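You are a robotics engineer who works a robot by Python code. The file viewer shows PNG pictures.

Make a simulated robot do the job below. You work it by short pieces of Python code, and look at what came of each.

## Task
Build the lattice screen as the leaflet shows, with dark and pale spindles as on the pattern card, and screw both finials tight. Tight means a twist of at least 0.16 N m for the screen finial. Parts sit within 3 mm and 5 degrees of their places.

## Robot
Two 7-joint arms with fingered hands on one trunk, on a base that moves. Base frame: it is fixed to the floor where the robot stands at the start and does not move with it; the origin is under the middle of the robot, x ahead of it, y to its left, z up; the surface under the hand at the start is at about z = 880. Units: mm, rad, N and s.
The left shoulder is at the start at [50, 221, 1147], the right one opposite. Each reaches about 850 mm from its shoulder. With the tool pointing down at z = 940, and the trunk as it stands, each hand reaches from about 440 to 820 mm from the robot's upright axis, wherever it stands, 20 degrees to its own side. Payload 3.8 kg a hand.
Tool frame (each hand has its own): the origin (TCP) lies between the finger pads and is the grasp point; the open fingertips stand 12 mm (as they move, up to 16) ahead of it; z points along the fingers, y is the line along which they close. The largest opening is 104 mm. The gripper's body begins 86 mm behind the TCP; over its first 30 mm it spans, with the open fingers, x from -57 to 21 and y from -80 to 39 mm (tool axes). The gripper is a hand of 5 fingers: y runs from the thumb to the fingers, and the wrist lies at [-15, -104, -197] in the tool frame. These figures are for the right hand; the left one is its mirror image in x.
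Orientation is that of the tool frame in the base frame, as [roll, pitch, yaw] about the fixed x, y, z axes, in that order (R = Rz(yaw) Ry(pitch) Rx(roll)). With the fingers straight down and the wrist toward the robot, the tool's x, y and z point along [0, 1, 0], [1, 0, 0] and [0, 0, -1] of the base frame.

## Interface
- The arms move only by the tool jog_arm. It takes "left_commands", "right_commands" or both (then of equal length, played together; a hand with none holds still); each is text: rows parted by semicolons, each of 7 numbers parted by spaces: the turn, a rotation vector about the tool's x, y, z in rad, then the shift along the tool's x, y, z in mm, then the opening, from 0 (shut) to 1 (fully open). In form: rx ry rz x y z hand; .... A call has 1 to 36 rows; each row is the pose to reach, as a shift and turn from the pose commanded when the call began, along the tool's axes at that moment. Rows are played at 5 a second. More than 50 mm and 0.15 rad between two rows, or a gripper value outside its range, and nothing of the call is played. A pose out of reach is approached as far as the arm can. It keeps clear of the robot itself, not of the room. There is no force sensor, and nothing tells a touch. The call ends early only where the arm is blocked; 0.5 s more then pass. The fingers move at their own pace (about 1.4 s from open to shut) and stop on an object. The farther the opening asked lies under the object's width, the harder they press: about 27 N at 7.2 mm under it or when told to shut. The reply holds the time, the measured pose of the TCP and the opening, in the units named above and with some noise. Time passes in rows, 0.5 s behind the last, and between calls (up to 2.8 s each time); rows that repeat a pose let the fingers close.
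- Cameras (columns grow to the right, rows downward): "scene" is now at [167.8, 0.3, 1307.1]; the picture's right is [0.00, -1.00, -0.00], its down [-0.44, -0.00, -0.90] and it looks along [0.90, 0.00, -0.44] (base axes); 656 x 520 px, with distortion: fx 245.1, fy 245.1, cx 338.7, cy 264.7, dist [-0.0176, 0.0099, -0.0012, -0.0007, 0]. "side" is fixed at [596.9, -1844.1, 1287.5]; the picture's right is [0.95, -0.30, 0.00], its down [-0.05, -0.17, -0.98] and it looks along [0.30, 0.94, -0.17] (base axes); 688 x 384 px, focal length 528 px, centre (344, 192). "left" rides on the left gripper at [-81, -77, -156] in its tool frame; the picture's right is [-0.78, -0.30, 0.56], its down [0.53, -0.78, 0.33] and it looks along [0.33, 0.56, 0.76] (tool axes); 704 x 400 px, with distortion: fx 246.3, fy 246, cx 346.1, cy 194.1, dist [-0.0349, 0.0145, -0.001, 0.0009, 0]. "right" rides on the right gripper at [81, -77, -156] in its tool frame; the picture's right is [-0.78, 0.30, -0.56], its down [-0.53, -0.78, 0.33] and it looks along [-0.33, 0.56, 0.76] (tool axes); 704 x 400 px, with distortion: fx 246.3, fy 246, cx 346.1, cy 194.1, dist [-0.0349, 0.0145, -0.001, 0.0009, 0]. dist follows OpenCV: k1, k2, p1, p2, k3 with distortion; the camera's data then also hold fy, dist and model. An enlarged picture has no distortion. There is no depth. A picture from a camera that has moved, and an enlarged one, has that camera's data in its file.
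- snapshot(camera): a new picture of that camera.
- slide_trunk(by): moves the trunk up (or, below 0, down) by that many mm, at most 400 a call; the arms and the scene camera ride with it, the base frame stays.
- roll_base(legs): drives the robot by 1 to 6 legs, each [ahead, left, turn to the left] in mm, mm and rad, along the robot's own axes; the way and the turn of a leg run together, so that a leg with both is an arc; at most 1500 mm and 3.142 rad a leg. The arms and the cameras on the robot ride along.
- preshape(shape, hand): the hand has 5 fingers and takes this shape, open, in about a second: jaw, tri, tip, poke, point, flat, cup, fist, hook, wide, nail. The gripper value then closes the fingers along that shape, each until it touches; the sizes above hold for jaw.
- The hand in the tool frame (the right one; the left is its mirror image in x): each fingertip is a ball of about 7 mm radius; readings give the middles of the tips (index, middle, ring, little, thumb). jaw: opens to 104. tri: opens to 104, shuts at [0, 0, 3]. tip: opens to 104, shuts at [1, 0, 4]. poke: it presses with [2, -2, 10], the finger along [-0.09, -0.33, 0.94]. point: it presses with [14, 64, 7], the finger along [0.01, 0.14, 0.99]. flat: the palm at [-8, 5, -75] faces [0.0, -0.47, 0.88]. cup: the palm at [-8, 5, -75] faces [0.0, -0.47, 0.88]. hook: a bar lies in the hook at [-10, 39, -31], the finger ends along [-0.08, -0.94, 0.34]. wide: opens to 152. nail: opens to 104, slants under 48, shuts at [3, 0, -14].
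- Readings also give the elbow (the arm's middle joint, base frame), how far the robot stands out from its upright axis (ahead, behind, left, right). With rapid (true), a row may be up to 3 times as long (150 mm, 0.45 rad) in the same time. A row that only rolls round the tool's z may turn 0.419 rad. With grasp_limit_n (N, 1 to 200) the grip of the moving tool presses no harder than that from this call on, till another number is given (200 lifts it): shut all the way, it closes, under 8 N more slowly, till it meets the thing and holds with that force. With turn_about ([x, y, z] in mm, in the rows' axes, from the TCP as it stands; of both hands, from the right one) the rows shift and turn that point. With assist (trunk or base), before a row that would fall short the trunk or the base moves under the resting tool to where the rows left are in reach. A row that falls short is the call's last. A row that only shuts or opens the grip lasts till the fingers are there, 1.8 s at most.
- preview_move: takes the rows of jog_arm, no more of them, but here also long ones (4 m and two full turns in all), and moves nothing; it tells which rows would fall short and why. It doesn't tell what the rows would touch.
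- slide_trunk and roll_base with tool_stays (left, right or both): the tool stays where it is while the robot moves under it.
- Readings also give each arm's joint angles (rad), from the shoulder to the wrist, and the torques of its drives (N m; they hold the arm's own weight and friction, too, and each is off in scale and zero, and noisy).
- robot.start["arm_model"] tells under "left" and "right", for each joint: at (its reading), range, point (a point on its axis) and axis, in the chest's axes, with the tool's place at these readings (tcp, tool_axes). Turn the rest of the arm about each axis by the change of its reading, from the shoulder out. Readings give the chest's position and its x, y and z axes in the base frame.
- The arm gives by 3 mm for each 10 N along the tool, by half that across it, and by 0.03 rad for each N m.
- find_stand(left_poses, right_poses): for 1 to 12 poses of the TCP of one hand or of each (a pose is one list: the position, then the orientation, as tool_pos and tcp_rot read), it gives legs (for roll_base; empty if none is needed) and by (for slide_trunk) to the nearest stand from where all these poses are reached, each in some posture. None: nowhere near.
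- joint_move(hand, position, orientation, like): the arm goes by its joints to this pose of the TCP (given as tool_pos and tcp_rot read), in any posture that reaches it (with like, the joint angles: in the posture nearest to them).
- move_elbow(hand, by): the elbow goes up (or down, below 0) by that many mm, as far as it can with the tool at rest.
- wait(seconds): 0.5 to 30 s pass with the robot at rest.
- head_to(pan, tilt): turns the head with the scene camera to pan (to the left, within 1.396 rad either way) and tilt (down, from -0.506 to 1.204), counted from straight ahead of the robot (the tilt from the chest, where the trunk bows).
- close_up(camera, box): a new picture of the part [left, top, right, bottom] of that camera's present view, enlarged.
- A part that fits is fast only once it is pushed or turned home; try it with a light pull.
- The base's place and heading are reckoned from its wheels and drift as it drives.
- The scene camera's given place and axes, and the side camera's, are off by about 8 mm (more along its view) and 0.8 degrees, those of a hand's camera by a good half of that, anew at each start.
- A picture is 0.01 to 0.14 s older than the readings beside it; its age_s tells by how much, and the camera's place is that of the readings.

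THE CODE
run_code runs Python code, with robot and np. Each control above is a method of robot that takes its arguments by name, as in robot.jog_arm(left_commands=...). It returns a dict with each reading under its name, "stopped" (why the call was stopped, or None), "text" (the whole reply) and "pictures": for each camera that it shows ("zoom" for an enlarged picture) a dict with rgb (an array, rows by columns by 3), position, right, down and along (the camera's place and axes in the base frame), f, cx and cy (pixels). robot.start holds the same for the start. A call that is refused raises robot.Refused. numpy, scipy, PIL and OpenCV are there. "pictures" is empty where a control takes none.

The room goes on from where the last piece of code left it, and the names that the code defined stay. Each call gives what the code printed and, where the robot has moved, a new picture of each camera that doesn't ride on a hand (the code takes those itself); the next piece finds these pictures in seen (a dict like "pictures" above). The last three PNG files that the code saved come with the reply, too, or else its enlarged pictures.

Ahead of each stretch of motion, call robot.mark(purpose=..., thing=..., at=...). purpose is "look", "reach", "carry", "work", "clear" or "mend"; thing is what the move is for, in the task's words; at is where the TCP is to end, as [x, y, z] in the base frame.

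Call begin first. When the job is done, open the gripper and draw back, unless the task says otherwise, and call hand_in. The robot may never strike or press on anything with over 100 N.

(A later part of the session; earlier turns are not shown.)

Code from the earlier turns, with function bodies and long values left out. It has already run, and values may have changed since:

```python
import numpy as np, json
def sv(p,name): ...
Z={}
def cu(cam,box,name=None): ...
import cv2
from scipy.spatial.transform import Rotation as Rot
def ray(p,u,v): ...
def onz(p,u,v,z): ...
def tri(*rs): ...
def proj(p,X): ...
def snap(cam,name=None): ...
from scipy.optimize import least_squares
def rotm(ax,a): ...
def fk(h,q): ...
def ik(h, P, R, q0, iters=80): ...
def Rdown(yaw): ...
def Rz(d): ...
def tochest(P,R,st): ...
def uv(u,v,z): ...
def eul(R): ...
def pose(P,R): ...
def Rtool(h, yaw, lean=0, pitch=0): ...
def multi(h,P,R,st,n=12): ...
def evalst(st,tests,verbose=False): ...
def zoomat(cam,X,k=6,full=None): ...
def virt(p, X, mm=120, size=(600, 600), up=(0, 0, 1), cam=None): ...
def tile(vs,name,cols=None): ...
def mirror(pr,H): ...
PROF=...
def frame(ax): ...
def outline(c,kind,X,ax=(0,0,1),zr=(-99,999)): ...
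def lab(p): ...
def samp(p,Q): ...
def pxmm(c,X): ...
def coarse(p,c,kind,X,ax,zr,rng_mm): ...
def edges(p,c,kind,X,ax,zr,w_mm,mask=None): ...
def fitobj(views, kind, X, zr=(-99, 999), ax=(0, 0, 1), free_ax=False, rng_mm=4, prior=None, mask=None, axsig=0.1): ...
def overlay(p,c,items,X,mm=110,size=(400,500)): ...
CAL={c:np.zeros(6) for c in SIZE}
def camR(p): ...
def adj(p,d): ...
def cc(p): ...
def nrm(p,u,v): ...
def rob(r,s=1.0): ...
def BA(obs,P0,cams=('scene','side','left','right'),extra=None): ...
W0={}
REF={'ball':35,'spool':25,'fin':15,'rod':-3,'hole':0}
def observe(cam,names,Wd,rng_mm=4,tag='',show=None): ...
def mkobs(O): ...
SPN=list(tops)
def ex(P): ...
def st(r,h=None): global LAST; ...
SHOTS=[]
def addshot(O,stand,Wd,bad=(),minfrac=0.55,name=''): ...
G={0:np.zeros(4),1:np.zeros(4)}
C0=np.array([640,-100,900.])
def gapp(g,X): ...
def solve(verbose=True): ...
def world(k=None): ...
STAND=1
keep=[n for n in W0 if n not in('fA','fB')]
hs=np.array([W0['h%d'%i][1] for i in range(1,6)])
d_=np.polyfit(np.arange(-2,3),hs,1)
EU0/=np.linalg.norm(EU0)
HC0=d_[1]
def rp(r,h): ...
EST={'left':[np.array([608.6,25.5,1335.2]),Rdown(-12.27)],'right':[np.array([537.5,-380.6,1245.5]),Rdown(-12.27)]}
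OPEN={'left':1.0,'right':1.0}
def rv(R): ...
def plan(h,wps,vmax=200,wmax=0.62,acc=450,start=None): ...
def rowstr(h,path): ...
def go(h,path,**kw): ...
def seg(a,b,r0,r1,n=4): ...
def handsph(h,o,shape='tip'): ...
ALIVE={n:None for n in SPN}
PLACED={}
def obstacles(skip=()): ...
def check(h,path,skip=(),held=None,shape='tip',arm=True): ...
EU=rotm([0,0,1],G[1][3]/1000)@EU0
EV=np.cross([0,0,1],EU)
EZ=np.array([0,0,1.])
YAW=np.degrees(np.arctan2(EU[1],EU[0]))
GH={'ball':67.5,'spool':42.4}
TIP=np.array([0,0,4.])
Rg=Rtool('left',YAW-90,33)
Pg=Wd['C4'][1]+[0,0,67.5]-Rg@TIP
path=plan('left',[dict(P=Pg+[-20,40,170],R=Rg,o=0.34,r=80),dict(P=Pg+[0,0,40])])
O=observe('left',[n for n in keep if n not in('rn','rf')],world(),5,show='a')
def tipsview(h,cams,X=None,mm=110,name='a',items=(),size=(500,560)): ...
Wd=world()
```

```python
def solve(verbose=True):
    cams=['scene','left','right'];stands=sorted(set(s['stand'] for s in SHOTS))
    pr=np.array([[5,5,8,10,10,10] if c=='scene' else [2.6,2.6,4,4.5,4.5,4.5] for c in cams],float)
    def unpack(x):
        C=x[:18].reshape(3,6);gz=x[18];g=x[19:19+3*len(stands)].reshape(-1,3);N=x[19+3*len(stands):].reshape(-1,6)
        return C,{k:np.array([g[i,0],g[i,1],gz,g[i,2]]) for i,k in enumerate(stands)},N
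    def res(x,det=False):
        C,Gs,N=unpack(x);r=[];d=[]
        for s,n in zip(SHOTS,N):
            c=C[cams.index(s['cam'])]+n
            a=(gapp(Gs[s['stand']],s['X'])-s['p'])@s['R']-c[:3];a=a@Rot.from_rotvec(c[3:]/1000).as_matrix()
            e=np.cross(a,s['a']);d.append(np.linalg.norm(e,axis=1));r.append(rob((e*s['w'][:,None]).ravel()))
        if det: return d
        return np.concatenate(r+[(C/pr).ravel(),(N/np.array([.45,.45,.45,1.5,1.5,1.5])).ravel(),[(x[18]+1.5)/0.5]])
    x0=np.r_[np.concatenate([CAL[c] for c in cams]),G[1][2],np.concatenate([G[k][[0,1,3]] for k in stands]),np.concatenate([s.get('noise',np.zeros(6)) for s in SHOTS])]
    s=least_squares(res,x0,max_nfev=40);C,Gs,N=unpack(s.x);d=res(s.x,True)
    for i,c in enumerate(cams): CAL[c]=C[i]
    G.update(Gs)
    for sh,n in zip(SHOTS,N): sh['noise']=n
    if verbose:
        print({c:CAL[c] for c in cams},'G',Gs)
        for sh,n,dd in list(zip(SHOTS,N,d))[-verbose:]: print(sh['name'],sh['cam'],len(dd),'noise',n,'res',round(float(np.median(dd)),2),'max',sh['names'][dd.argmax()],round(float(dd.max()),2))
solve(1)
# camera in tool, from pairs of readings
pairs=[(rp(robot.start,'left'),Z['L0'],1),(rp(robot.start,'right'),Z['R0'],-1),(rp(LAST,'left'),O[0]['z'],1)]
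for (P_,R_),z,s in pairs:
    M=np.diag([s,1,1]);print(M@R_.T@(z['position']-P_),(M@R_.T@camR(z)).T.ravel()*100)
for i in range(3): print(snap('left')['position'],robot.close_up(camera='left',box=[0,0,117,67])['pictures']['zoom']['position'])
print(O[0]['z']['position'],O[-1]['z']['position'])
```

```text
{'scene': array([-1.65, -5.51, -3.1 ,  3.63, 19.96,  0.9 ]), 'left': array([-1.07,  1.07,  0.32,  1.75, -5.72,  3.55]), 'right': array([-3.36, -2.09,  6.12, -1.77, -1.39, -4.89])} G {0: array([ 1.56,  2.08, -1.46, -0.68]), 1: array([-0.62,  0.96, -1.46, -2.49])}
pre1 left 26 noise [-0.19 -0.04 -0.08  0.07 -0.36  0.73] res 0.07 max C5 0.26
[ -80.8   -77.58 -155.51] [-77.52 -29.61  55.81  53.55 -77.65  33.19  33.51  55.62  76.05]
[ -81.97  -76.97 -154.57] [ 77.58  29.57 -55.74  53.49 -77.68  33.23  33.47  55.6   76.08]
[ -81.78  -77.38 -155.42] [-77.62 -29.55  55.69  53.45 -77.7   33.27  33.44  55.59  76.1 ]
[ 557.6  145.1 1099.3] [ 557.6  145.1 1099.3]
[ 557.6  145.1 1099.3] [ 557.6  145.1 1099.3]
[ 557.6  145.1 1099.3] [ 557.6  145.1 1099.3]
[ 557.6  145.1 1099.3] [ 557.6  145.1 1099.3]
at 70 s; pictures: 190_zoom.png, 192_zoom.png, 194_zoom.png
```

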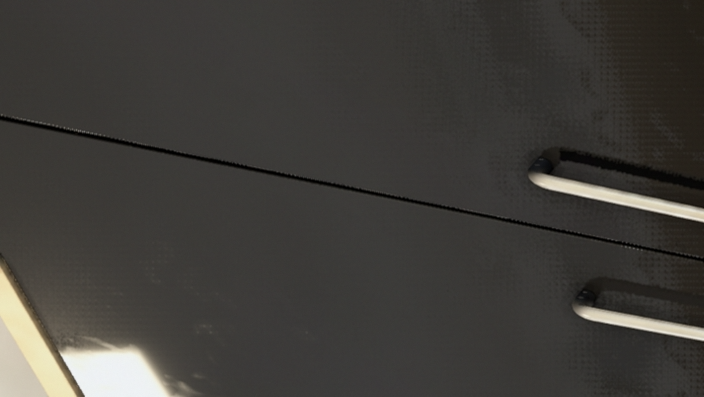

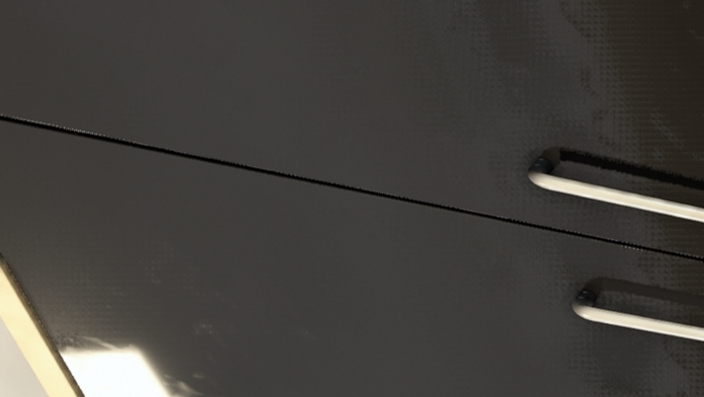

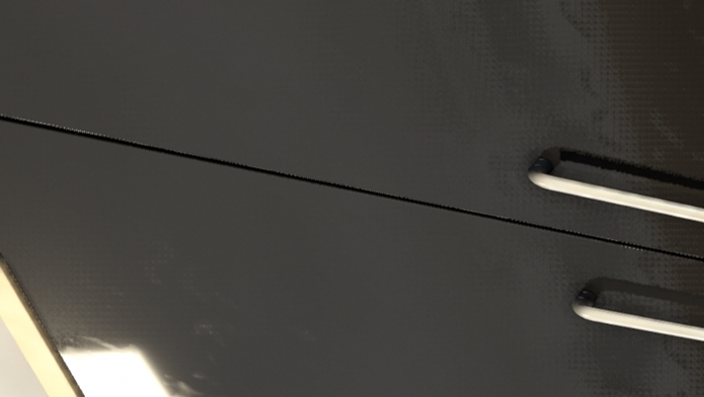

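```python
_A=np.array([[-77.57,-29.58,55.75],[53.5,-77.68,33.23],[33.47,55.6,76.08]]).T/100;u_,s_,vt_=np.linalg.svd(_A);_A=u_@vt_
TCT={'left':(np.array([-81.3,-77.3,-155.5]),_A),'right':(np.array([81.3,-77.3,-155.5]),np.diag([-1,1,1])@_A@np.diag([-1,1,1]))}
def tcpcam(h,p=None):
    p=p or snap(h);R=camR(p)@TCT[h][1].T;return np.array(p['position'])-R@TCT[h][0],R
def sync(h):
    P,R=tcpcam(h);print('  cam-est',P-EST[h][0],rv(R@EST[h][1].T)*1000);EST[h]=[P,R]
def hold(h,o,n=1): return [(EST[h][0],EST[h][1],o)]*n
sync('left')
TIP=np.array([0,-0.45,3.9])
Wd=world();Pg=Wd['C4'][1]+[0,0,67.5]-Rg@TIP
path=plan('left',[dict(P=Pg,R=Rg,o=0.30,v=70)]);check('left',path)
r=go('left',path)
tipsview('left',['left','scene','side'],X=Wd['C4'][1]+[0,0,60],mm=90,items=[('ball',Wd['C4'][1],(0,0,1))])
sync('left')
```

```text
cam-est [ 0.22 -1.39 -0.9 ] [ 1.21  3.5  -0.4 ]
  clear [('C4', (5.2, 3, 10)), ('C5', (17.8, 3, 1)), ('C3', (22.7, 3, 10)), ('B3', (39.8, 3, 16))] joint margin 0.73 ikerr 0.0 rows 4
t=71.3 stopped=None
 left: pos [688.1, 33.8, 972.0] rot [-3.141, -0.573, -0.252] w 31.3 q [0.951, 0.972, -1.08, 1.752, 1.522, -0.77, -1.248] elbow [399.3, 399.2, 1158.1]
  rows 4 meas-est [ 0.19 -1.25  0.41] [ 1.22  2.74 -0.71] tips [0.6, 22.3, 3.4] [-0.2, -23.6, 3.2]
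  cam-est [-0.99 -0.52  1.09] [ 1.18  1.98 -1.72]
at 71 s; pictures: scene, side, a.png
```

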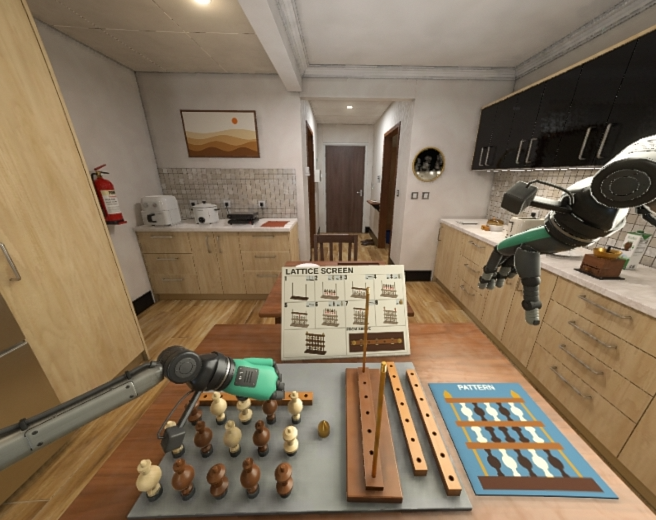

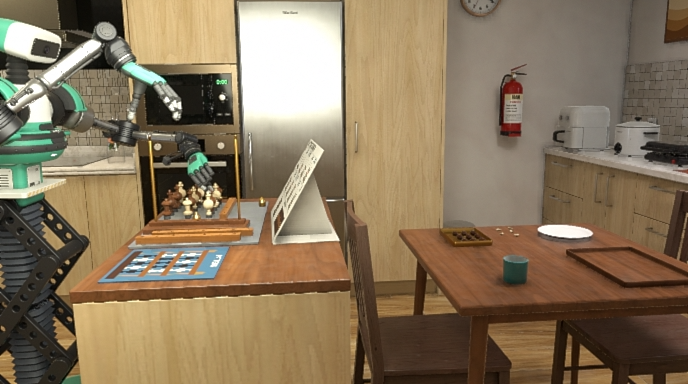

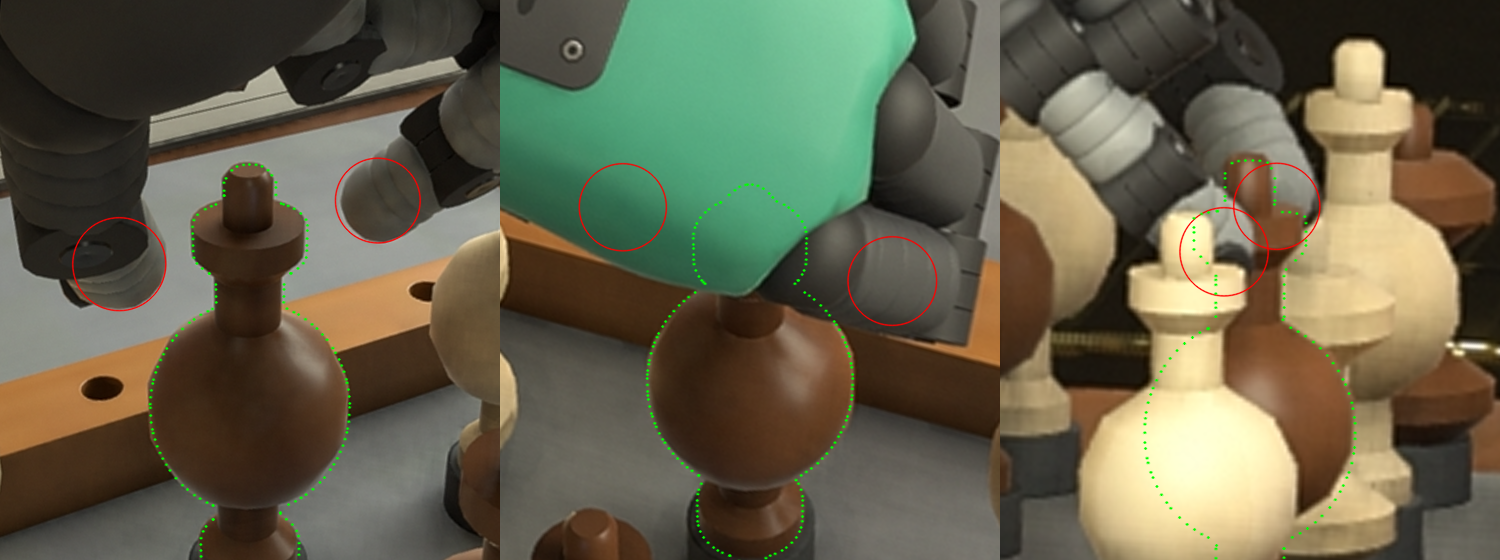

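```python
EST['left']=[Pg.copy(),Rg.copy()]
r=go('left',hold('left',0.0),grasp_limit_n=8)
robot.mark(purpose='carry',thing='dark ball spindle',at=[float(x) for x in Wd['h5'][1]+[0,0,70]])
path=plan('left',[dict(P=Pg+[0,0,30],v=50)])
r=go('left',path)
Xs=Wd['C4'][1]+[0,0,30]
tipsview('left',['left','scene','side'],X=Xs+[0,0,35],mm=110,items=[('ball',Xs,(0,0,1))])
print(tcpcam('left')[0]-EST['left'][0])
```

```text
t=72.8 stopped=None
 left: pos [688.2, 33.7, 971.6] rot [-3.141, -0.573, -0.252] w 13.9 q [0.951, 0.97, -1.08, 1.752, 1.522, -0.77, -1.248] elbow [399.3, 399.2, 1158.1]
  rows 1 meas-est [ 0.29 -1.35  0.01] [ 1.22  2.74 -0.71] tips [-1.0, 11.4, 4.9] [0.3, -15.0, 2.9]
t=74.1 stopped=None
 left: pos [687.6, 34.2, 1002.1] rot [-3.141, -0.573, -0.252] w 12.5 q [0.993, 0.984, -1.052, 1.782, 1.532, -0.827, -1.211] elbow [399.8, 400.7, 1167.9]
  rows 4 meas-est [-0.31 -0.85  0.51] [ 1.22  2.74 -0.71] tips [-1.0, 11.4, 4.9] [-1.1, -14.0, 3.1]
[-0.35  1.06 -0.33]
at 74 s; pictures: scene, side, a.png
```

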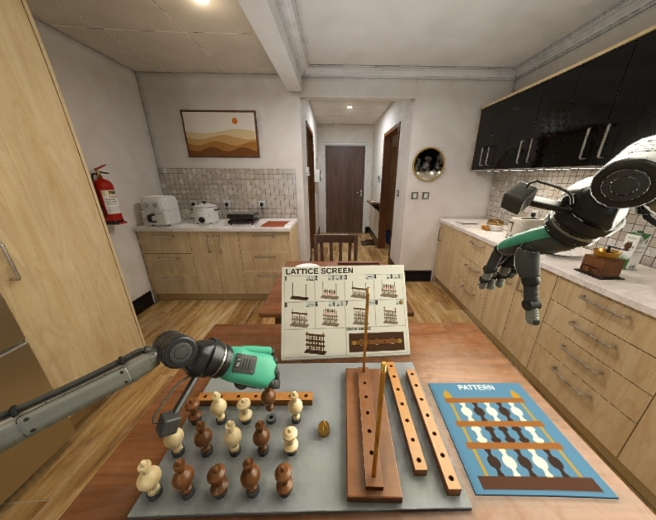

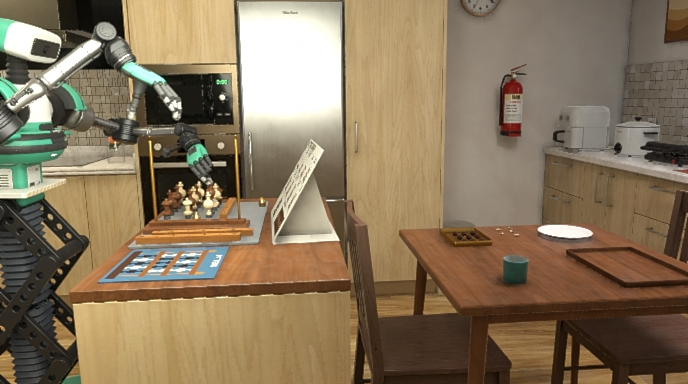

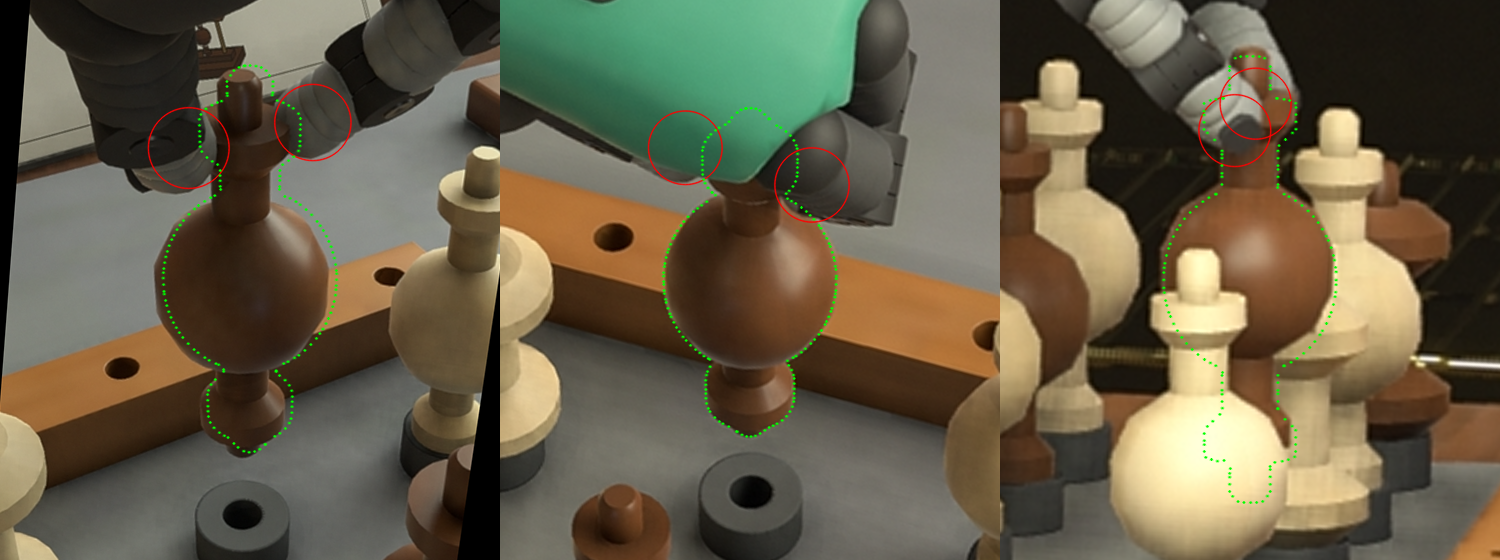

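```python
def heldsph(kind,Rg):
    return np.array([np.r_[TIP+Rg.T@np.array([0,0,z-GH[kind]]),r] for z,r in ([(35,17.5),(3,9.5),(-5,4.5)] if kind=='ball' else [(42,15),(25,7),(8,15),(-5,4.5)])])
def pnp(cam,names,rng_mm=3,Wd=None,show=None,verbose=True):
    Wd=Wd or world();O=observe(cam,names,Wd,rng_mm,show=show)
    O=[o for o in O if o['inl']>=(0.72*max(o['n'],55) if o['kind']=='hole' else 0.6*max(o['n'],100))]
    full=snap(cam);R=camR(full);p=np.array(full['position'])
    if not O: print('no features',cam);return CAL[cam].copy(),O
    X=np.array([Wd[o['name']][1]+[0,0,REF[o['kind']]] for o in O]);A=np.array([o['a'] for o in O]);w=np.array([{'hole':7,'spool':4,'ball':3,'fin':3,'rod':3}[o['kind']] for o in O])
    def err(n):
        c=CAL[cam]+n;a=((X-p)@R-c[:3])@Rot.from_rotvec(c[3:]/1000).as_matrix();return np.cross(a,A)
    def res(n):
        r=(err(n)*w[:,None]).ravel();return np.r_[np.sign(r)*np.sqrt(2*np.log1p(r*r/2)),n/np.array([.8,.8,.8,2,2,2])]
    s=least_squares(lambda n:np.r_[rob((err(n)*w[:,None]).ravel()),n/np.array([.8,.8,.8,2,2,2])],np.zeros(6));s=least_squares(res,s.x);e=np.linalg.norm(err(s.x),axis=1)
    if verbose: print('  pnp',cam,len(O),'noise',s.x,'med',round(float(np.median(e)),2),'bad',[(o['name'],round(float(x),1)) for o,x in zip(O,e) if x>0.5])
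    return CAL[cam]+s.x,O
FEAT={'h%d'%i for i in range(1,6)}|{g+str(i) for g in 'ab' for i in range(7)}|{'c0','c3','c6'}
def feats(): return sorted(FEAT)
def vistcp(h,d):
    full=snap(h);c=adj(full,d);Rc=camR(c)@Rot.from_rotvec(CAL[h][3:]/1000).as_matrix().T;pc=c['position']-Rc@CAL[h][:3]
    R=Rc@TCT[h][1].T;return pc-R@TCT[h][0],R
def measure(kind,Xg,hole,cams=('left','scene'),zr=None,names=None,name='a',rng_mm=4,ax=(0,0,1),side=True):
    views=[];D={}
    for cam in cams:
        D[cam],_=pnp(cam,names or feats());z=zoomat(cam,Xg+[0,0,{'ball':24,'spool':18,'fin':15}[kind]],k=6 if cam=='scene' else 5);views.append((z,adj(z,D[cam])))
    X,a,inf=fitobj(views,kind,Xg,zr=zr or ((-9,60) if kind=='ball' else (-9,41)),free_ax=True,rng_mm=rng_mm,ax=ax)
    tip=X-9*a;print('  fit',inf['inl'],'/',inf['n'],[len(e[0]) for e in inf['Es']],'tilt u,v deg',np.degrees([a@EU,a@EV]),'tip-hole u,v,z',np.array([EU,EV,EZ])@(tip-hole))
    ims=[overlay(z,c,[(kind,X,a),('hole',hole,(0,0,1))],X+[0,0,22],105,(420,560)) for z,c in views]
    if side:
        z=zoomat('side',X+[0,0,25]);ims.append(virt(z,X+[0,0,22],105,(420,560),cam=cc(z))['rgb'])
    tile(ims,name)
    return X,a,D
ALIVE.pop('C4')
Ph=Wd['h5'][1]+[0,0,67.5+9+7]-Rg@TIP
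path=plan('left',[dict(P=Pg+[0,0,105]+EU*15,r=40),dict(P=Ph+EV*90+[0,0,68],r=60),dict(P=Ph+[0,0,18]+EV*5,r=15,v=150),dict(P=Ph,v=60)])
if check('left',path,held=heldsph('ball',Rg))>4:
    r=go('left',path)
    X,a,D=measure('ball',Wd['h5'][1]+[0,0,16],Wd['h5'][1])
    print(vistcp('left',D['left'])[0]-EST['left'][0])
```

```text
clear [('rf', (10.1, 8, 39)), ('C3', (31.7, 0, 66)), ('C5', (31.7, 0, 67))] joint margin 0.61 ikerr 0.0 rows 12
t=76.7 stopped=None
 left: pos [717.4, -208.1, 1007.6] rot [-3.141, -0.573, -0.252] w 12.5 q [1.236, 0.237, -1.22, 1.19, 1.253, -0.831, -0.977] elbow [473.4, 195.5, 1165.0]
  rows 12 meas-est [-1.42 -0.    0.83] [ 1.22  2.74 -0.71] tips [-1.0, 11.4, 4.9] [-1.1, -14.0, 3.1]
  pnp left 16 noise [-2.24  1.06 -1.77 -3.59  1.39 -0.56] med 0.05 bad []
  pnp scene 21 noise [ 0.01  0.22 -0.13  0.4  -0.15 -0.12] med 0.07 bad []
  fit 179 / 238 [119, 119] tilt u,v deg [ 0.94 -0.24] tip-hole u,v,z [-1.99  2.4   9.23]
[-1.74  1.72  2.17]
at 77 s; pictures: scene, side, a.png
```

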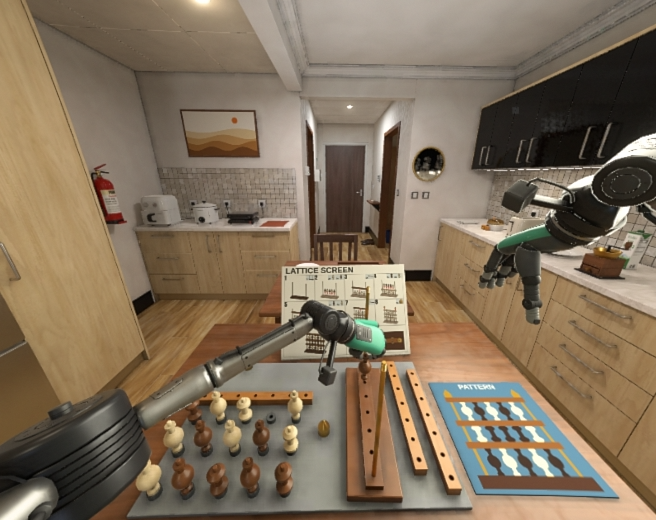

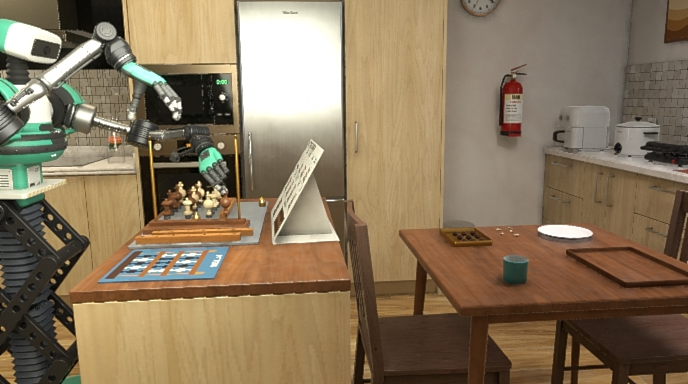

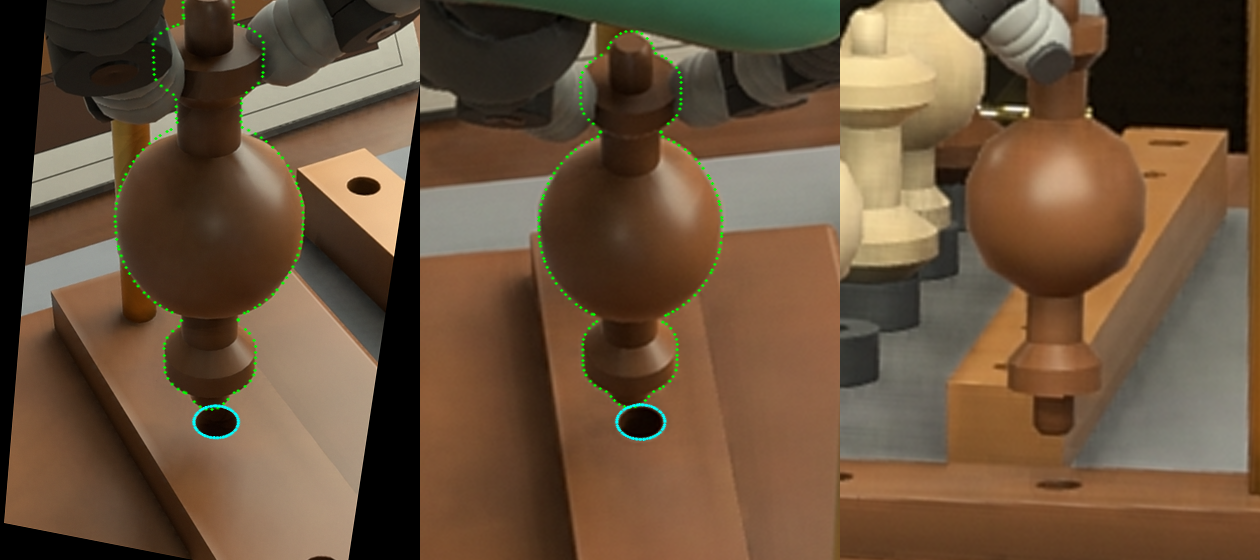

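```python
def regside(names,Wd=None):
    Wd=Wd or world();O=observe('side',names,Wd,3);O=[o for o in O if o['inl']>=0.6*max(o['n'],50)]
    if not O: return None
    full=snap('side');full['cam']='side';c=cc(full);R=camR(c);ds=[]
    for o in O:
        X=Wd[o['name']][1]+[0,0,REF[o['kind']]];a=R.T@(X-c['position']);ds.append(np.cross(o['a'],a/np.linalg.norm(a))*1000)
    ds=np.array(ds);d=np.median(ds,0);print('  side',[o['name'] for o in O],d,'spread mm',np.abs(ds-d).max(0)*1.7)
    return CAL['side']+np.r_[0,0,0,d]
def measure(kind,Xg,hole,cams=('left','scene','side'),zr=None,names=None,sidenames=None,name='a',rng_mm=4,ax=(0,0,1)):
    views=[];D={}
    for cam in cams:
        if cam=='side':
            D[cam]=regside(sidenames or [n for n in feats() if n[0] in 'h'])
            if D[cam] is None: D[cam]=CAL['side']
        else: D[cam],_=pnp(cam,names or feats())
        z=zoomat(cam,Xg+[0,0,{'ball':24,'spool':18,'fin':15}[kind]],k=5 if cam in('left','right') else 6);views.append((z,adj(z,D[cam])))
    zr=zr or ((-9,60) if kind=='ball' else (-9,41))
    X,a,inf=fitobj([v for v,c in zip(views,cams) if c!='side'],kind,Xg,zr=zr,free_ax=True,rng_mm=rng_mm,ax=ax)
    def rep(t): print('  '+t,inf['inl'],'/',inf['n'],'tilt u,v deg',np.degrees([a@EU,a@EV]),'tip-hole u,v,z',np.array([EU,EV,EZ])@(X-9*a-hole))
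    rep('fit2')
    if 'side' in cams: X,a,inf=fitobj(views,kind,X,zr=zr,free_ax=True,rng_mm=0,ax=a);rep('fit3')
    tile([overlay(z,c,[(kind,X,a),('hole',hole,(0,0,1))],X+[0,0,22],105,(420,560)) for z,c in views],name)
    return X,a,D
hole=Wd['h5'][1]
CAL['side']=regside(['h1','h2','h3','h4','h5'])
X,a,D=measure('ball',X,hole)
d=hole+[0,0,2.0]-(X-9*a);print(d)
path=plan('left',[dict(P=EST['left'][0]+d,v=30)])
r=go('left',path)
X,a,D=measure('ball',X+d,hole,name='b')
```

```text
side ['h1', 'h2', 'h3', 'h4', 'h5'] [-0.65 -0.35 -0.16] spread mm [0.31 0.55 0.06]
  pnp left 16 noise [-2.24  1.06 -1.77 -3.59  1.39 -0.56] med 0.05 bad []
  pnp scene 21 noise [ 0.01  0.22 -0.13  0.39 -0.15 -0.12] med 0.07 bad []
  side ['h1', 'h2', 'h3', 'h4', 'h5'] [ 0.   -0.03  0.  ] spread mm [0.3  0.58 0.11]
  fit2 177 / 236 tilt u,v deg [ 0.84 -0.18] tip-hole u,v,z [-2.    2.39  9.27]
  fit3 236 / 363 tilt u,v deg [ 0.82 -0.22] tip-hole u,v,z [-2.14  2.48  9.52]
[ 1.45 -2.93 -7.52]
t=77.6 stopped=None
 left: pos [720.4, -209.5, 1000.4] rot [-3.141, -0.573, -0.252] w 12.5 q [1.227, 0.222, -1.22, 1.159, 1.257, -0.819, -1.0] elbow [472.7, 190.3, 1161.2]
  rows 2 meas-est [0.13 1.53 1.15] [ 1.22  2.74 -0.71] tips [-1.0, 11.4, 4.9] [-1.1, -14.0, 3.1]
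  pnp left 15 noise [ 0.66 -0.27  0.68 -2.02  0.9  -0.45] med 0.03 bad []
  pnp scene 20 noise [-0.02  0.18 -0.05  0.25 -0.09 -0.11] med 0.07 bad []
  side ['h1', 'h2', 'h3', 'h4', 'h5'] [ 0.   -0.03  0.  ] spread mm [0.43 0.25 0.11]
  fit2 175 / 233 tilt u,v deg [ 0.94 -0.27] tip-hole u,v,z [ 1.18 -0.12 -0.3 ]
  fit3 233 / 363 tilt u,v deg [ 0.99 -0.29] tip-hole u,v,z [0.72 0.03 0.14]
at 78 s; pictures: scene, side, a.png, b.png
```

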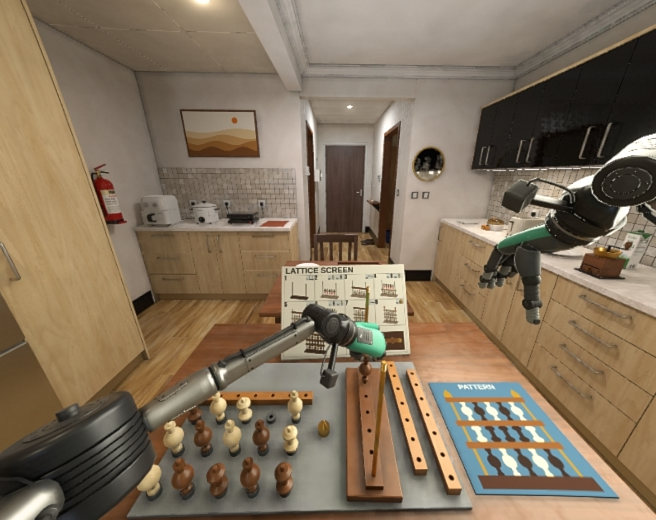

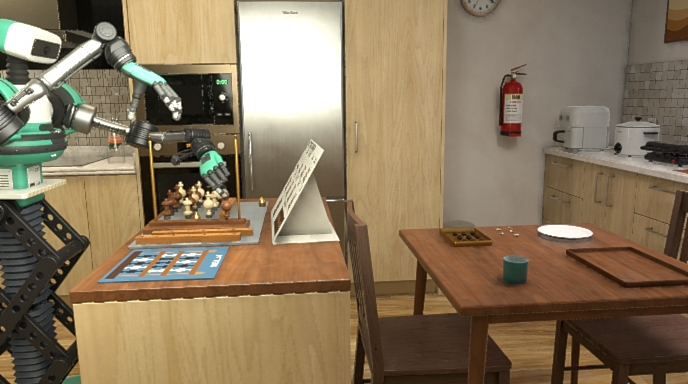

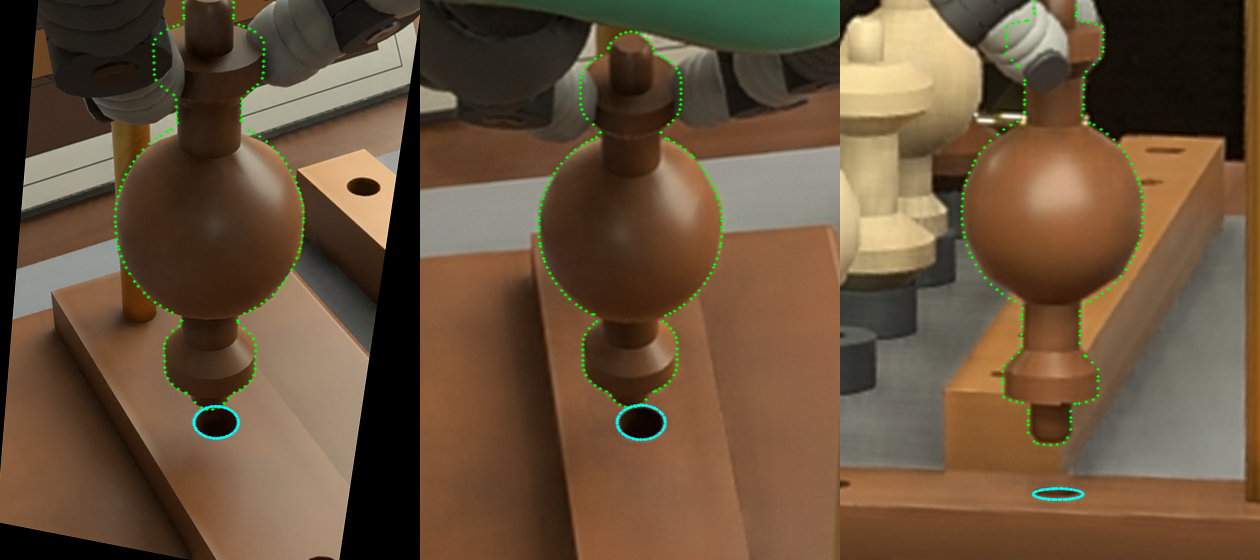

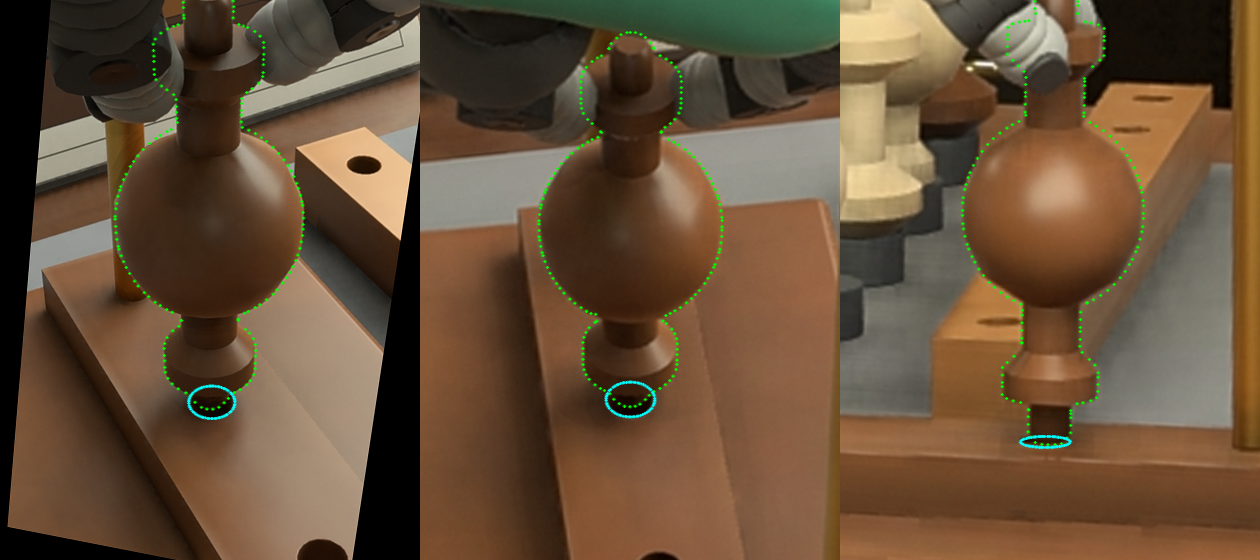

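```python
d=-0.8*EU+[0,0,-9.6]
path=plan('left',[dict(P=EST['left'][0]+d,v=20)])
r=go('left',path)
X,a,D=measure('ball',hole,hole,zr=(1,60))
print(vistcp('left',D['left'])[0]-EST['left'][0])
```

```text
t=78.6 stopped=None
 left: pos [718.7, -210.0, 990.5] rot [-3.141, -0.573, -0.252] w 12.5 q [1.213, 0.216, -1.225, 1.15, 1.25, -0.803, -1.007] elbow [472.7, 188.3, 1160.1]
  rows 3 meas-est [-0.8   0.83  0.85] [ 1.22  2.74 -0.71] tips [-1.0, 11.4, 4.9] [-1.1, -14.0, 3.1]
  pnp left 14 noise [-0.71  0.38 -0.89  0.53  0.3   1.04] med 0.04 bad []
  pnp scene 20 noise [-0.1   0.18 -0.01  0.25 -0.06 -0.2 ] med 0.07 bad []
  side ['h1', 'h2', 'h3', 'h4'] [ 0.04 -0.04  0.02] spread mm [0.23 0.24 0.08]
  fit2 139 / 196 tilt u,v deg [ 1.03 -0.96] tip-hole u,v,z [ 0.14 -0.24 -8.87]
  fit3 179 / 292 tilt u,v deg [ 0.96 -0.92] tip-hole u,v,z [-0.21 -0.14 -8.47]
[-1.39  0.67  1.57]
at 79 s; pictures: scene, side, a.png
```

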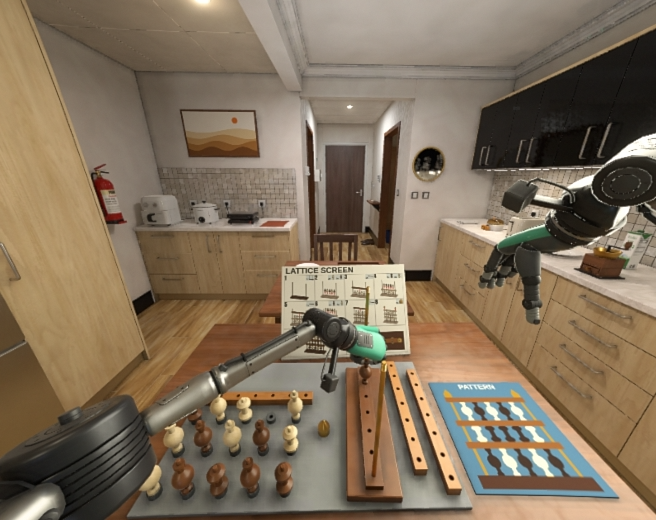

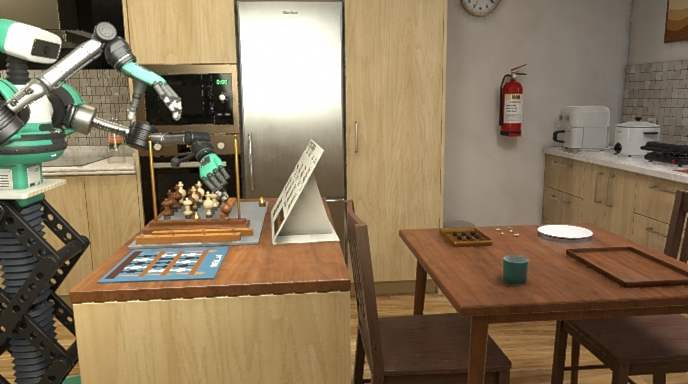

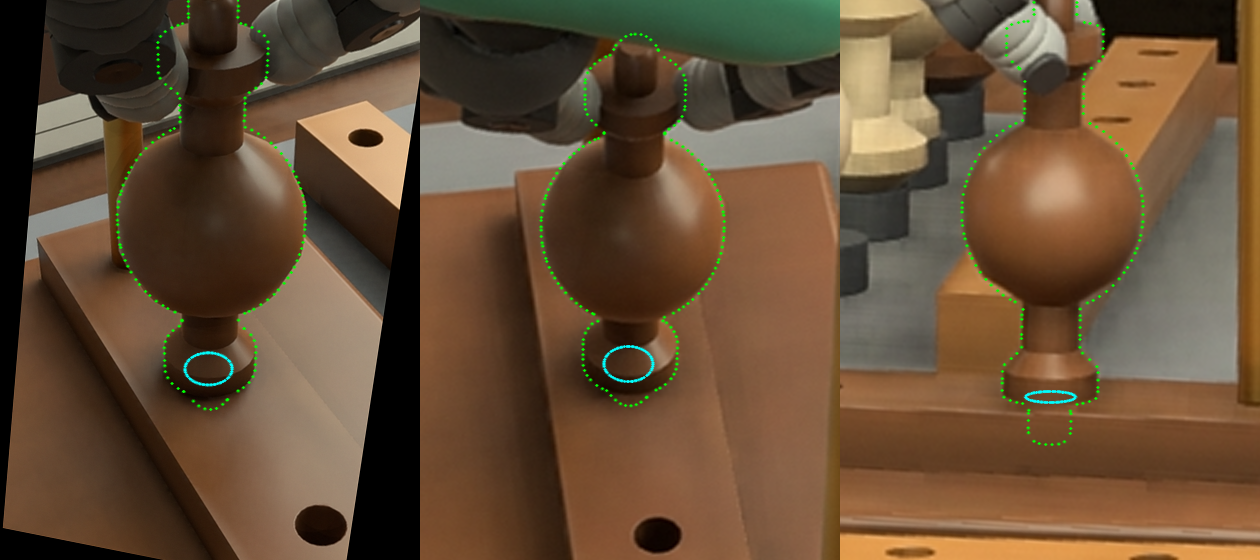

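```python
def Wof(X): return (np.array(X)-G[STAND][:3]-C0)@rotm([0,0,1],G[STAND][3]/1000)+C0
OPW={'ball':0.30,'spool':0.42}
def release_and_reach(prev,prevhole,n,lean,yaw=None,run=True,dz=0):
    global Rg,Pg,CUR
    Wd=world();kind=W0[n][0];P=EST['left'][0].copy();R=EST['left'][1].copy()
    Rn=Rtool('left',YAW-90 if yaw is None else yaw,lean);Pn=Wd[n][1]+[0,0,GH[kind]+dz]-Rn@TIP
    if prev:
        PLACED[prev]=Wof(prevhole);o=OPW[W0[prev][0]];pre=hold('left',o);OPEN['left']=o
        zt=max(P[2]+38,1030)
        wps=[dict(P=P+[0,0,38],v=110,r=12),dict(P=np.r_[(P+EV*115)[:2],zt+8],r=40),dict(P=np.r_[Pn[:2],1035]+(EV*-5),R=Rn,o=OPW[kind],r=35),dict(P=Pn,v=90)]
    else: pre=[];wps=[dict(P=np.r_[Pn[:2],1050],R=Rn,o=OPW[kind],r=40),dict(P=Pn,v=90)]
    path=plan('left',wps);c=check('left',path)
    if run and c>2:
        if prev:
            robot.mark(purpose='clear',thing='spindle',at=[float(x) for x in P]);go('left',pre)
        robot.mark(purpose='reach',thing=DESC(n),at=[float(x) for x in Pn]);go('left',path);Rg,Pg,CUR=Rn,Pn,n
        return look_grasp(n)
PALE={'A1','B1','B3','B5','C2','C3','C5'}
def DESC(n): return ('pale ' if n in PALE else 'dark ')+'spindle'
def look_grasp(n):
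    Wd=world();kind=W0[n][0];near=sorted(ALIVE,key=lambda k:np.linalg.norm(Wd[k][1]-Wd[n][1]))[:5]
    d,O=pnp('left',near+[f for f in feats() if f[0]!='b']);P,R=vistcp('left',d);T=np.array(LAST['left_fingertips'])[[0,4]].mean(0)
    off=P-EST['left'][0];print('  grasp: vis-est',off,'tips mid - grip point u,v,z',np.array([EU,EV,EZ])@(P+R@T-Wd[n][1]-[0,0,GH[kind]]))
    z=zoomat('left',Wd[n][1]+[0,0,45],k=3.5);c=adj(z,d)
    tile([overlay(z,c,[(kind,Wd[n][1],(0,0,1))],Wd[n][1]+[0,0,45],100,(420,420))],'a')
    return off
FEAT.discard('h5')
EST['left'][0]=EST['left'][0]+np.array([-1.0,0.7,1.0])
off=release_and_reach('C4',hole,'C2',20)
```

```text
clear [('C4', (3.4, 0, 10)), ('C2', (5.2, 14, 10)), ('rf', (10.3, 2, 39)), ('C3', (21.4, 14, 0)), ('C1', (22.9, 14, 10))] joint margin 0.62 ikerr 0.0 rows 15
t=80.1 stopped=None
 left: pos [718.7, -210.1, 990.3] rot [-3.141, -0.573, -0.252] w 30.3 q [1.213, 0.216, -1.223, 1.15, 1.251, -0.803, -1.007] elbow [472.7, 188.3, 1160.1]
  rows 1 meas-est [ 0.2   0.03 -0.35] [ 1.22  2.74 -0.71] tips [0.5, 23.1, 4.0] [0.1, -24.1, 3.4]
t=83.6 stopped=None
 left: pos [712.2, 150.9, 974.2] rot [3.135, -0.353, -0.25] w 30.3 q [0.986, 1.037, -0.998, 1.461, 1.862, -1.1, -1.543] elbow [395.0, 412.8, 1176.6]
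  rows 15 meas-est [-0.92  0.78  2.22] [-6.97 -2.28 -1.3 ] tips [0.5, 23.1, 4.0] [0.1, -24.1, 3.4]
  pnp left 16 noise [ 0.12 -1.05 -1.27 -2.75 -0.55  0.82] med 0.08 bad []
  grasp: vis-est [-1.05  1.14  1.34] tips mid - grip point u,v,z [-1.08  0.88  1.63]
at 84 s; pictures: scene, side, a.png
```

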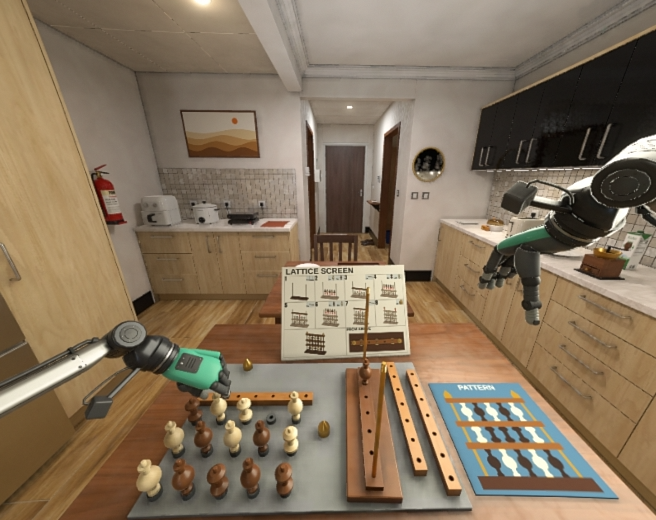

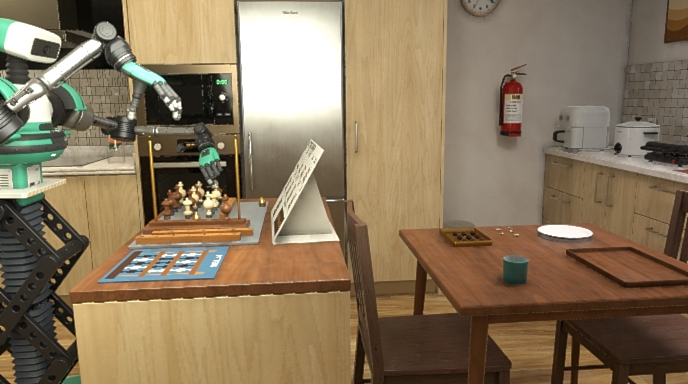

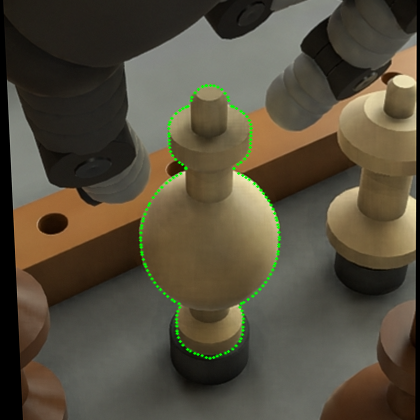

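```python
GH['ball']=66.5
def grasp_and_carry(n,hole,off,Rp=None,hover=5,fix=True,zr=None,sidenames=None,names=None):
    global X,a,D
    Wd=world();kind=W0[n][0];EST['left'][0]=EST['left'][0]+off;Pn=Wd[n][1]+[0,0,GH[kind]]-Rg@TIP;e=Pn-EST['left'][0]
    pre=[(Pn,Rg,OPEN['left'])] if (fix and np.linalg.norm(e)>1.8) else []
    if not pre: Pn=EST['left'][0].copy()
    pre.append((Pn,Rg,0.0));Rp=Rg if Rp is None else Rp
    G_=Wd[n][1]+[0,0,GH[kind]]-Rg@TIP
    Ph=hole+[0,0,GH[kind]+9+hover]-Rp@TIP+[0,0,Pn[2]-G_[2]]
    ALIVE.pop(n,None);o=OPEN['left'];OPEN['left']=0
    # height that clears the spindles left on the mat
    for lift in (45,70,100,110):
        zt=max(Pn[2]+lift,Ph[2]+14)
        wps=[dict(P=Pn+[0,0,17],v=55,r=4),dict(P=np.r_[Pn[:2],zt],r=22 if lift>50 else 12),dict(P=np.r_[(Ph+EV*105)[:2],zt],R=Rp,r=40),dict(P=Ph+[0,0,13]+EV*3,r=12,v=140),dict(P=Ph,v=50)]
        path=plan('left',wps,start=(Pn,Rg));c=check('left',path,held=heldsph(kind,Rg))
        if c>5: break
    if c<=5: OPEN['left']=o;print('NOT RUN');return
    robot.mark(purpose='carry',thing=DESC(n),at=[float(x) for x in Ph-[0,0,9+hover]])
    r=go('left',pre+path,grasp_limit_n=8)
    X,a,D=measure(kind,hole+[0,0,9+hover],hole,zr=zr,sidenames=sidenames,names=names)
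    print('  vis-est',vistcp('left',D['left'])[0]-EST['left'][0])
hole=world()['h4'][1]
grasp_and_carry('C2',hole,off)
```

```text
clear [('C3', (-11.8, 4, 67)), ('C5', (6.4, 7, 67)), ('C4', (10.8, 14, 66)), ('C1', (26.1, 0, 66)), ('B2', (33.5, 0, 66))] joint margin 0.62 ikerr 0.0 rows 15
  clear [('C3', (4.7, 4, 68)), ('C4', (10.8, 14, 66)), ('C5', (11.7, 7, 67)), ('C1', (26.1, 0, 66)), ('B2', (33.5, 0, 66))] joint margin 0.62 ikerr 0.0 rows 15
  clear [('C4', (10.8, 15, 66)), ('C1', (26.1, 0, 66)), ('C3', (26.3, 0, 66)), ('C5', (27.2, 8, 68)), ('B2', (33.5, 0, 66))] joint margin 0.63 ikerr 0.0 rows 16
t=88.4 stopped=None
 left: pos [678.7, -199.4, 1003.5] rot [3.139, -0.351, -0.255] w 12.0 q [1.269, 0.234, -1.239, 1.183, 1.412, -0.977, -0.918] elbow [478.6, 195.3, 1176.9]
  rows 18 meas-est [ 1.84 -2.1  -0.67] [-2.84 -1.26 -4.92] tips [-0.7, 12.1, 3.2] [-1.4, -14.4, 2.9]
  pnp left 18 noise [-0.44  0.55 -1.05 -1.47  0.18  0.66] med 0.04 bad []
  pnp scene 21 noise [-0.31  0.18 -0.05  0.21  0.13 -0.32] med 0.06 bad []
  side ['h1', 'h2', 'h3', 'h4'] [ 0.04 -0.04  0.01] spread mm [0.23 0.17 0.09]
  fit2 179 / 221 tilt u,v deg [0.29 0.1 ] tip-hole u,v,z [ 1.37 -1.12  4.58]
  fit3 240 / 351 tilt u,v deg [0.23 0.13] tip-hole u,v,z [ 1.28 -1.1   4.71]
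  vis-est [ 1.18 -2.4  -0.99]
at 88 s; pictures: scene, side, a.png
```

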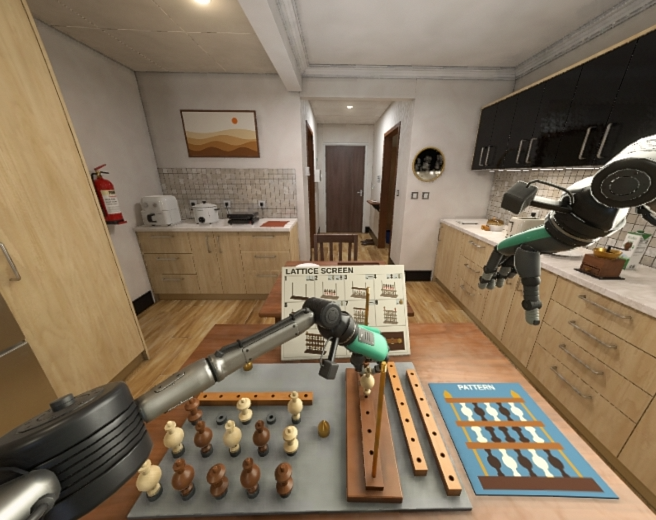

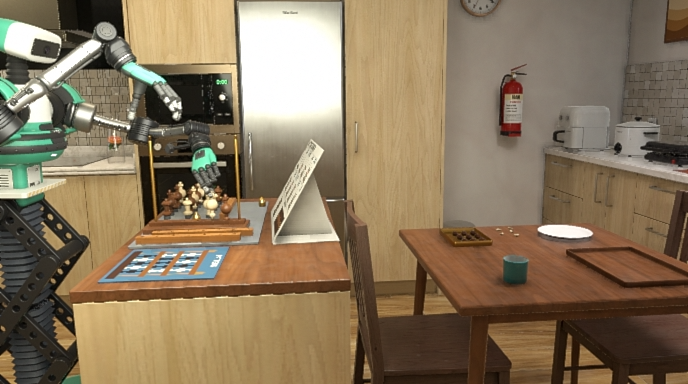

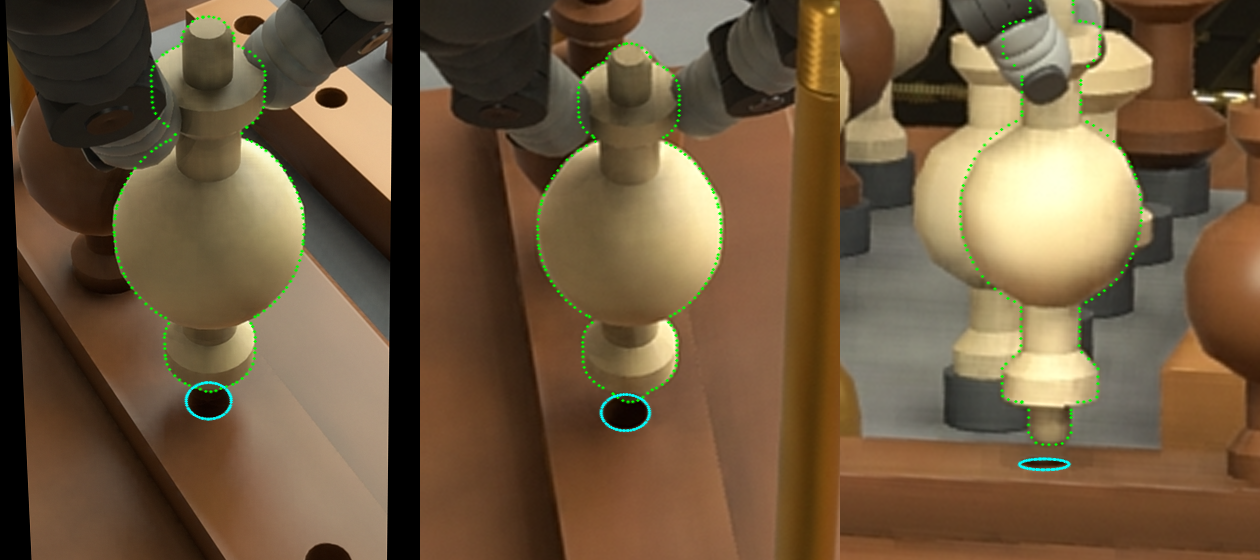

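```python
def insert(kind,hole,press=0.7,sidenames=None,names=None,cams=('left','scene','side')):
    global X,a,D
    tip=X-9*a;d=hole-tip;P=EST['left'][0];dxy=np.r_[d[:2],0]
    # once the pin is in, bring the top over the hole too
    top=-np.r_[a[:2],0]*(GH[kind]+9);top=top*min(1,2.5/max(np.linalg.norm(top),1e-6))*0.7
    wps=[dict(P=P+dxy+[0,0,d[2]+min(2.8,-d[2]-0.3)],v=18,r=0.6),dict(P=P+dxy+[0,0,d[2]-3.5],v=18,r=1),dict(P=P+dxy+top+[0,0,d[2]-9-press],v=22)]
    r=go('left',plan('left',wps))
    X,a,D=measure(kind,hole,hole,cams=cams,zr=(1,60) if kind=='ball' else (1,41),sidenames=sidenames,names=names,rng_mm=3)
    print('  vis-est',vistcp('left',D['left'])[0]-EST['left'][0])
insert('ball',hole)
```

```text
t=89.6 stopped=None
 left: pos [677.6, -199.8, 989.9] rot [3.137, -0.351, -0.254] w 12.0 q [1.244, 0.237, -1.244, 1.185, 1.401, -0.956, -0.927] elbow [474.6, 195.3, 1167.3]
  rows 5 meas-est [ 1.94 -3.82  0.14] [-4.66 -0.8  -4.61] tips [-0.7, 12.1, 3.2] [-1.4, -14.4, 2.9]
  pnp left 16 noise [-0.91 -0.54 -0.69 -1.34  0.    0.02] med 0.05 bad []
  pnp scene 19 noise [-0.27  0.16 -0.16  0.32  0.04 -0.24] med 0.06 bad []
  side ['h1', 'h2', 'h3'] [ 0.08 -0.06  0.03] spread mm [0.15 0.1  0.06]
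  fit2 136 / 187 tilt u,v deg [0.06 0.28] tip-hole u,v,z [-0.18 -0.38 -8.52]
  fit3 195 / 292 tilt u,v deg [0.35 0.18] tip-hole u,v,z [-0.46 -0.31 -8.49]
  vis-est [ 1.   -2.46  0.17]
at 90 s; pictures: scene, side, a.png
```

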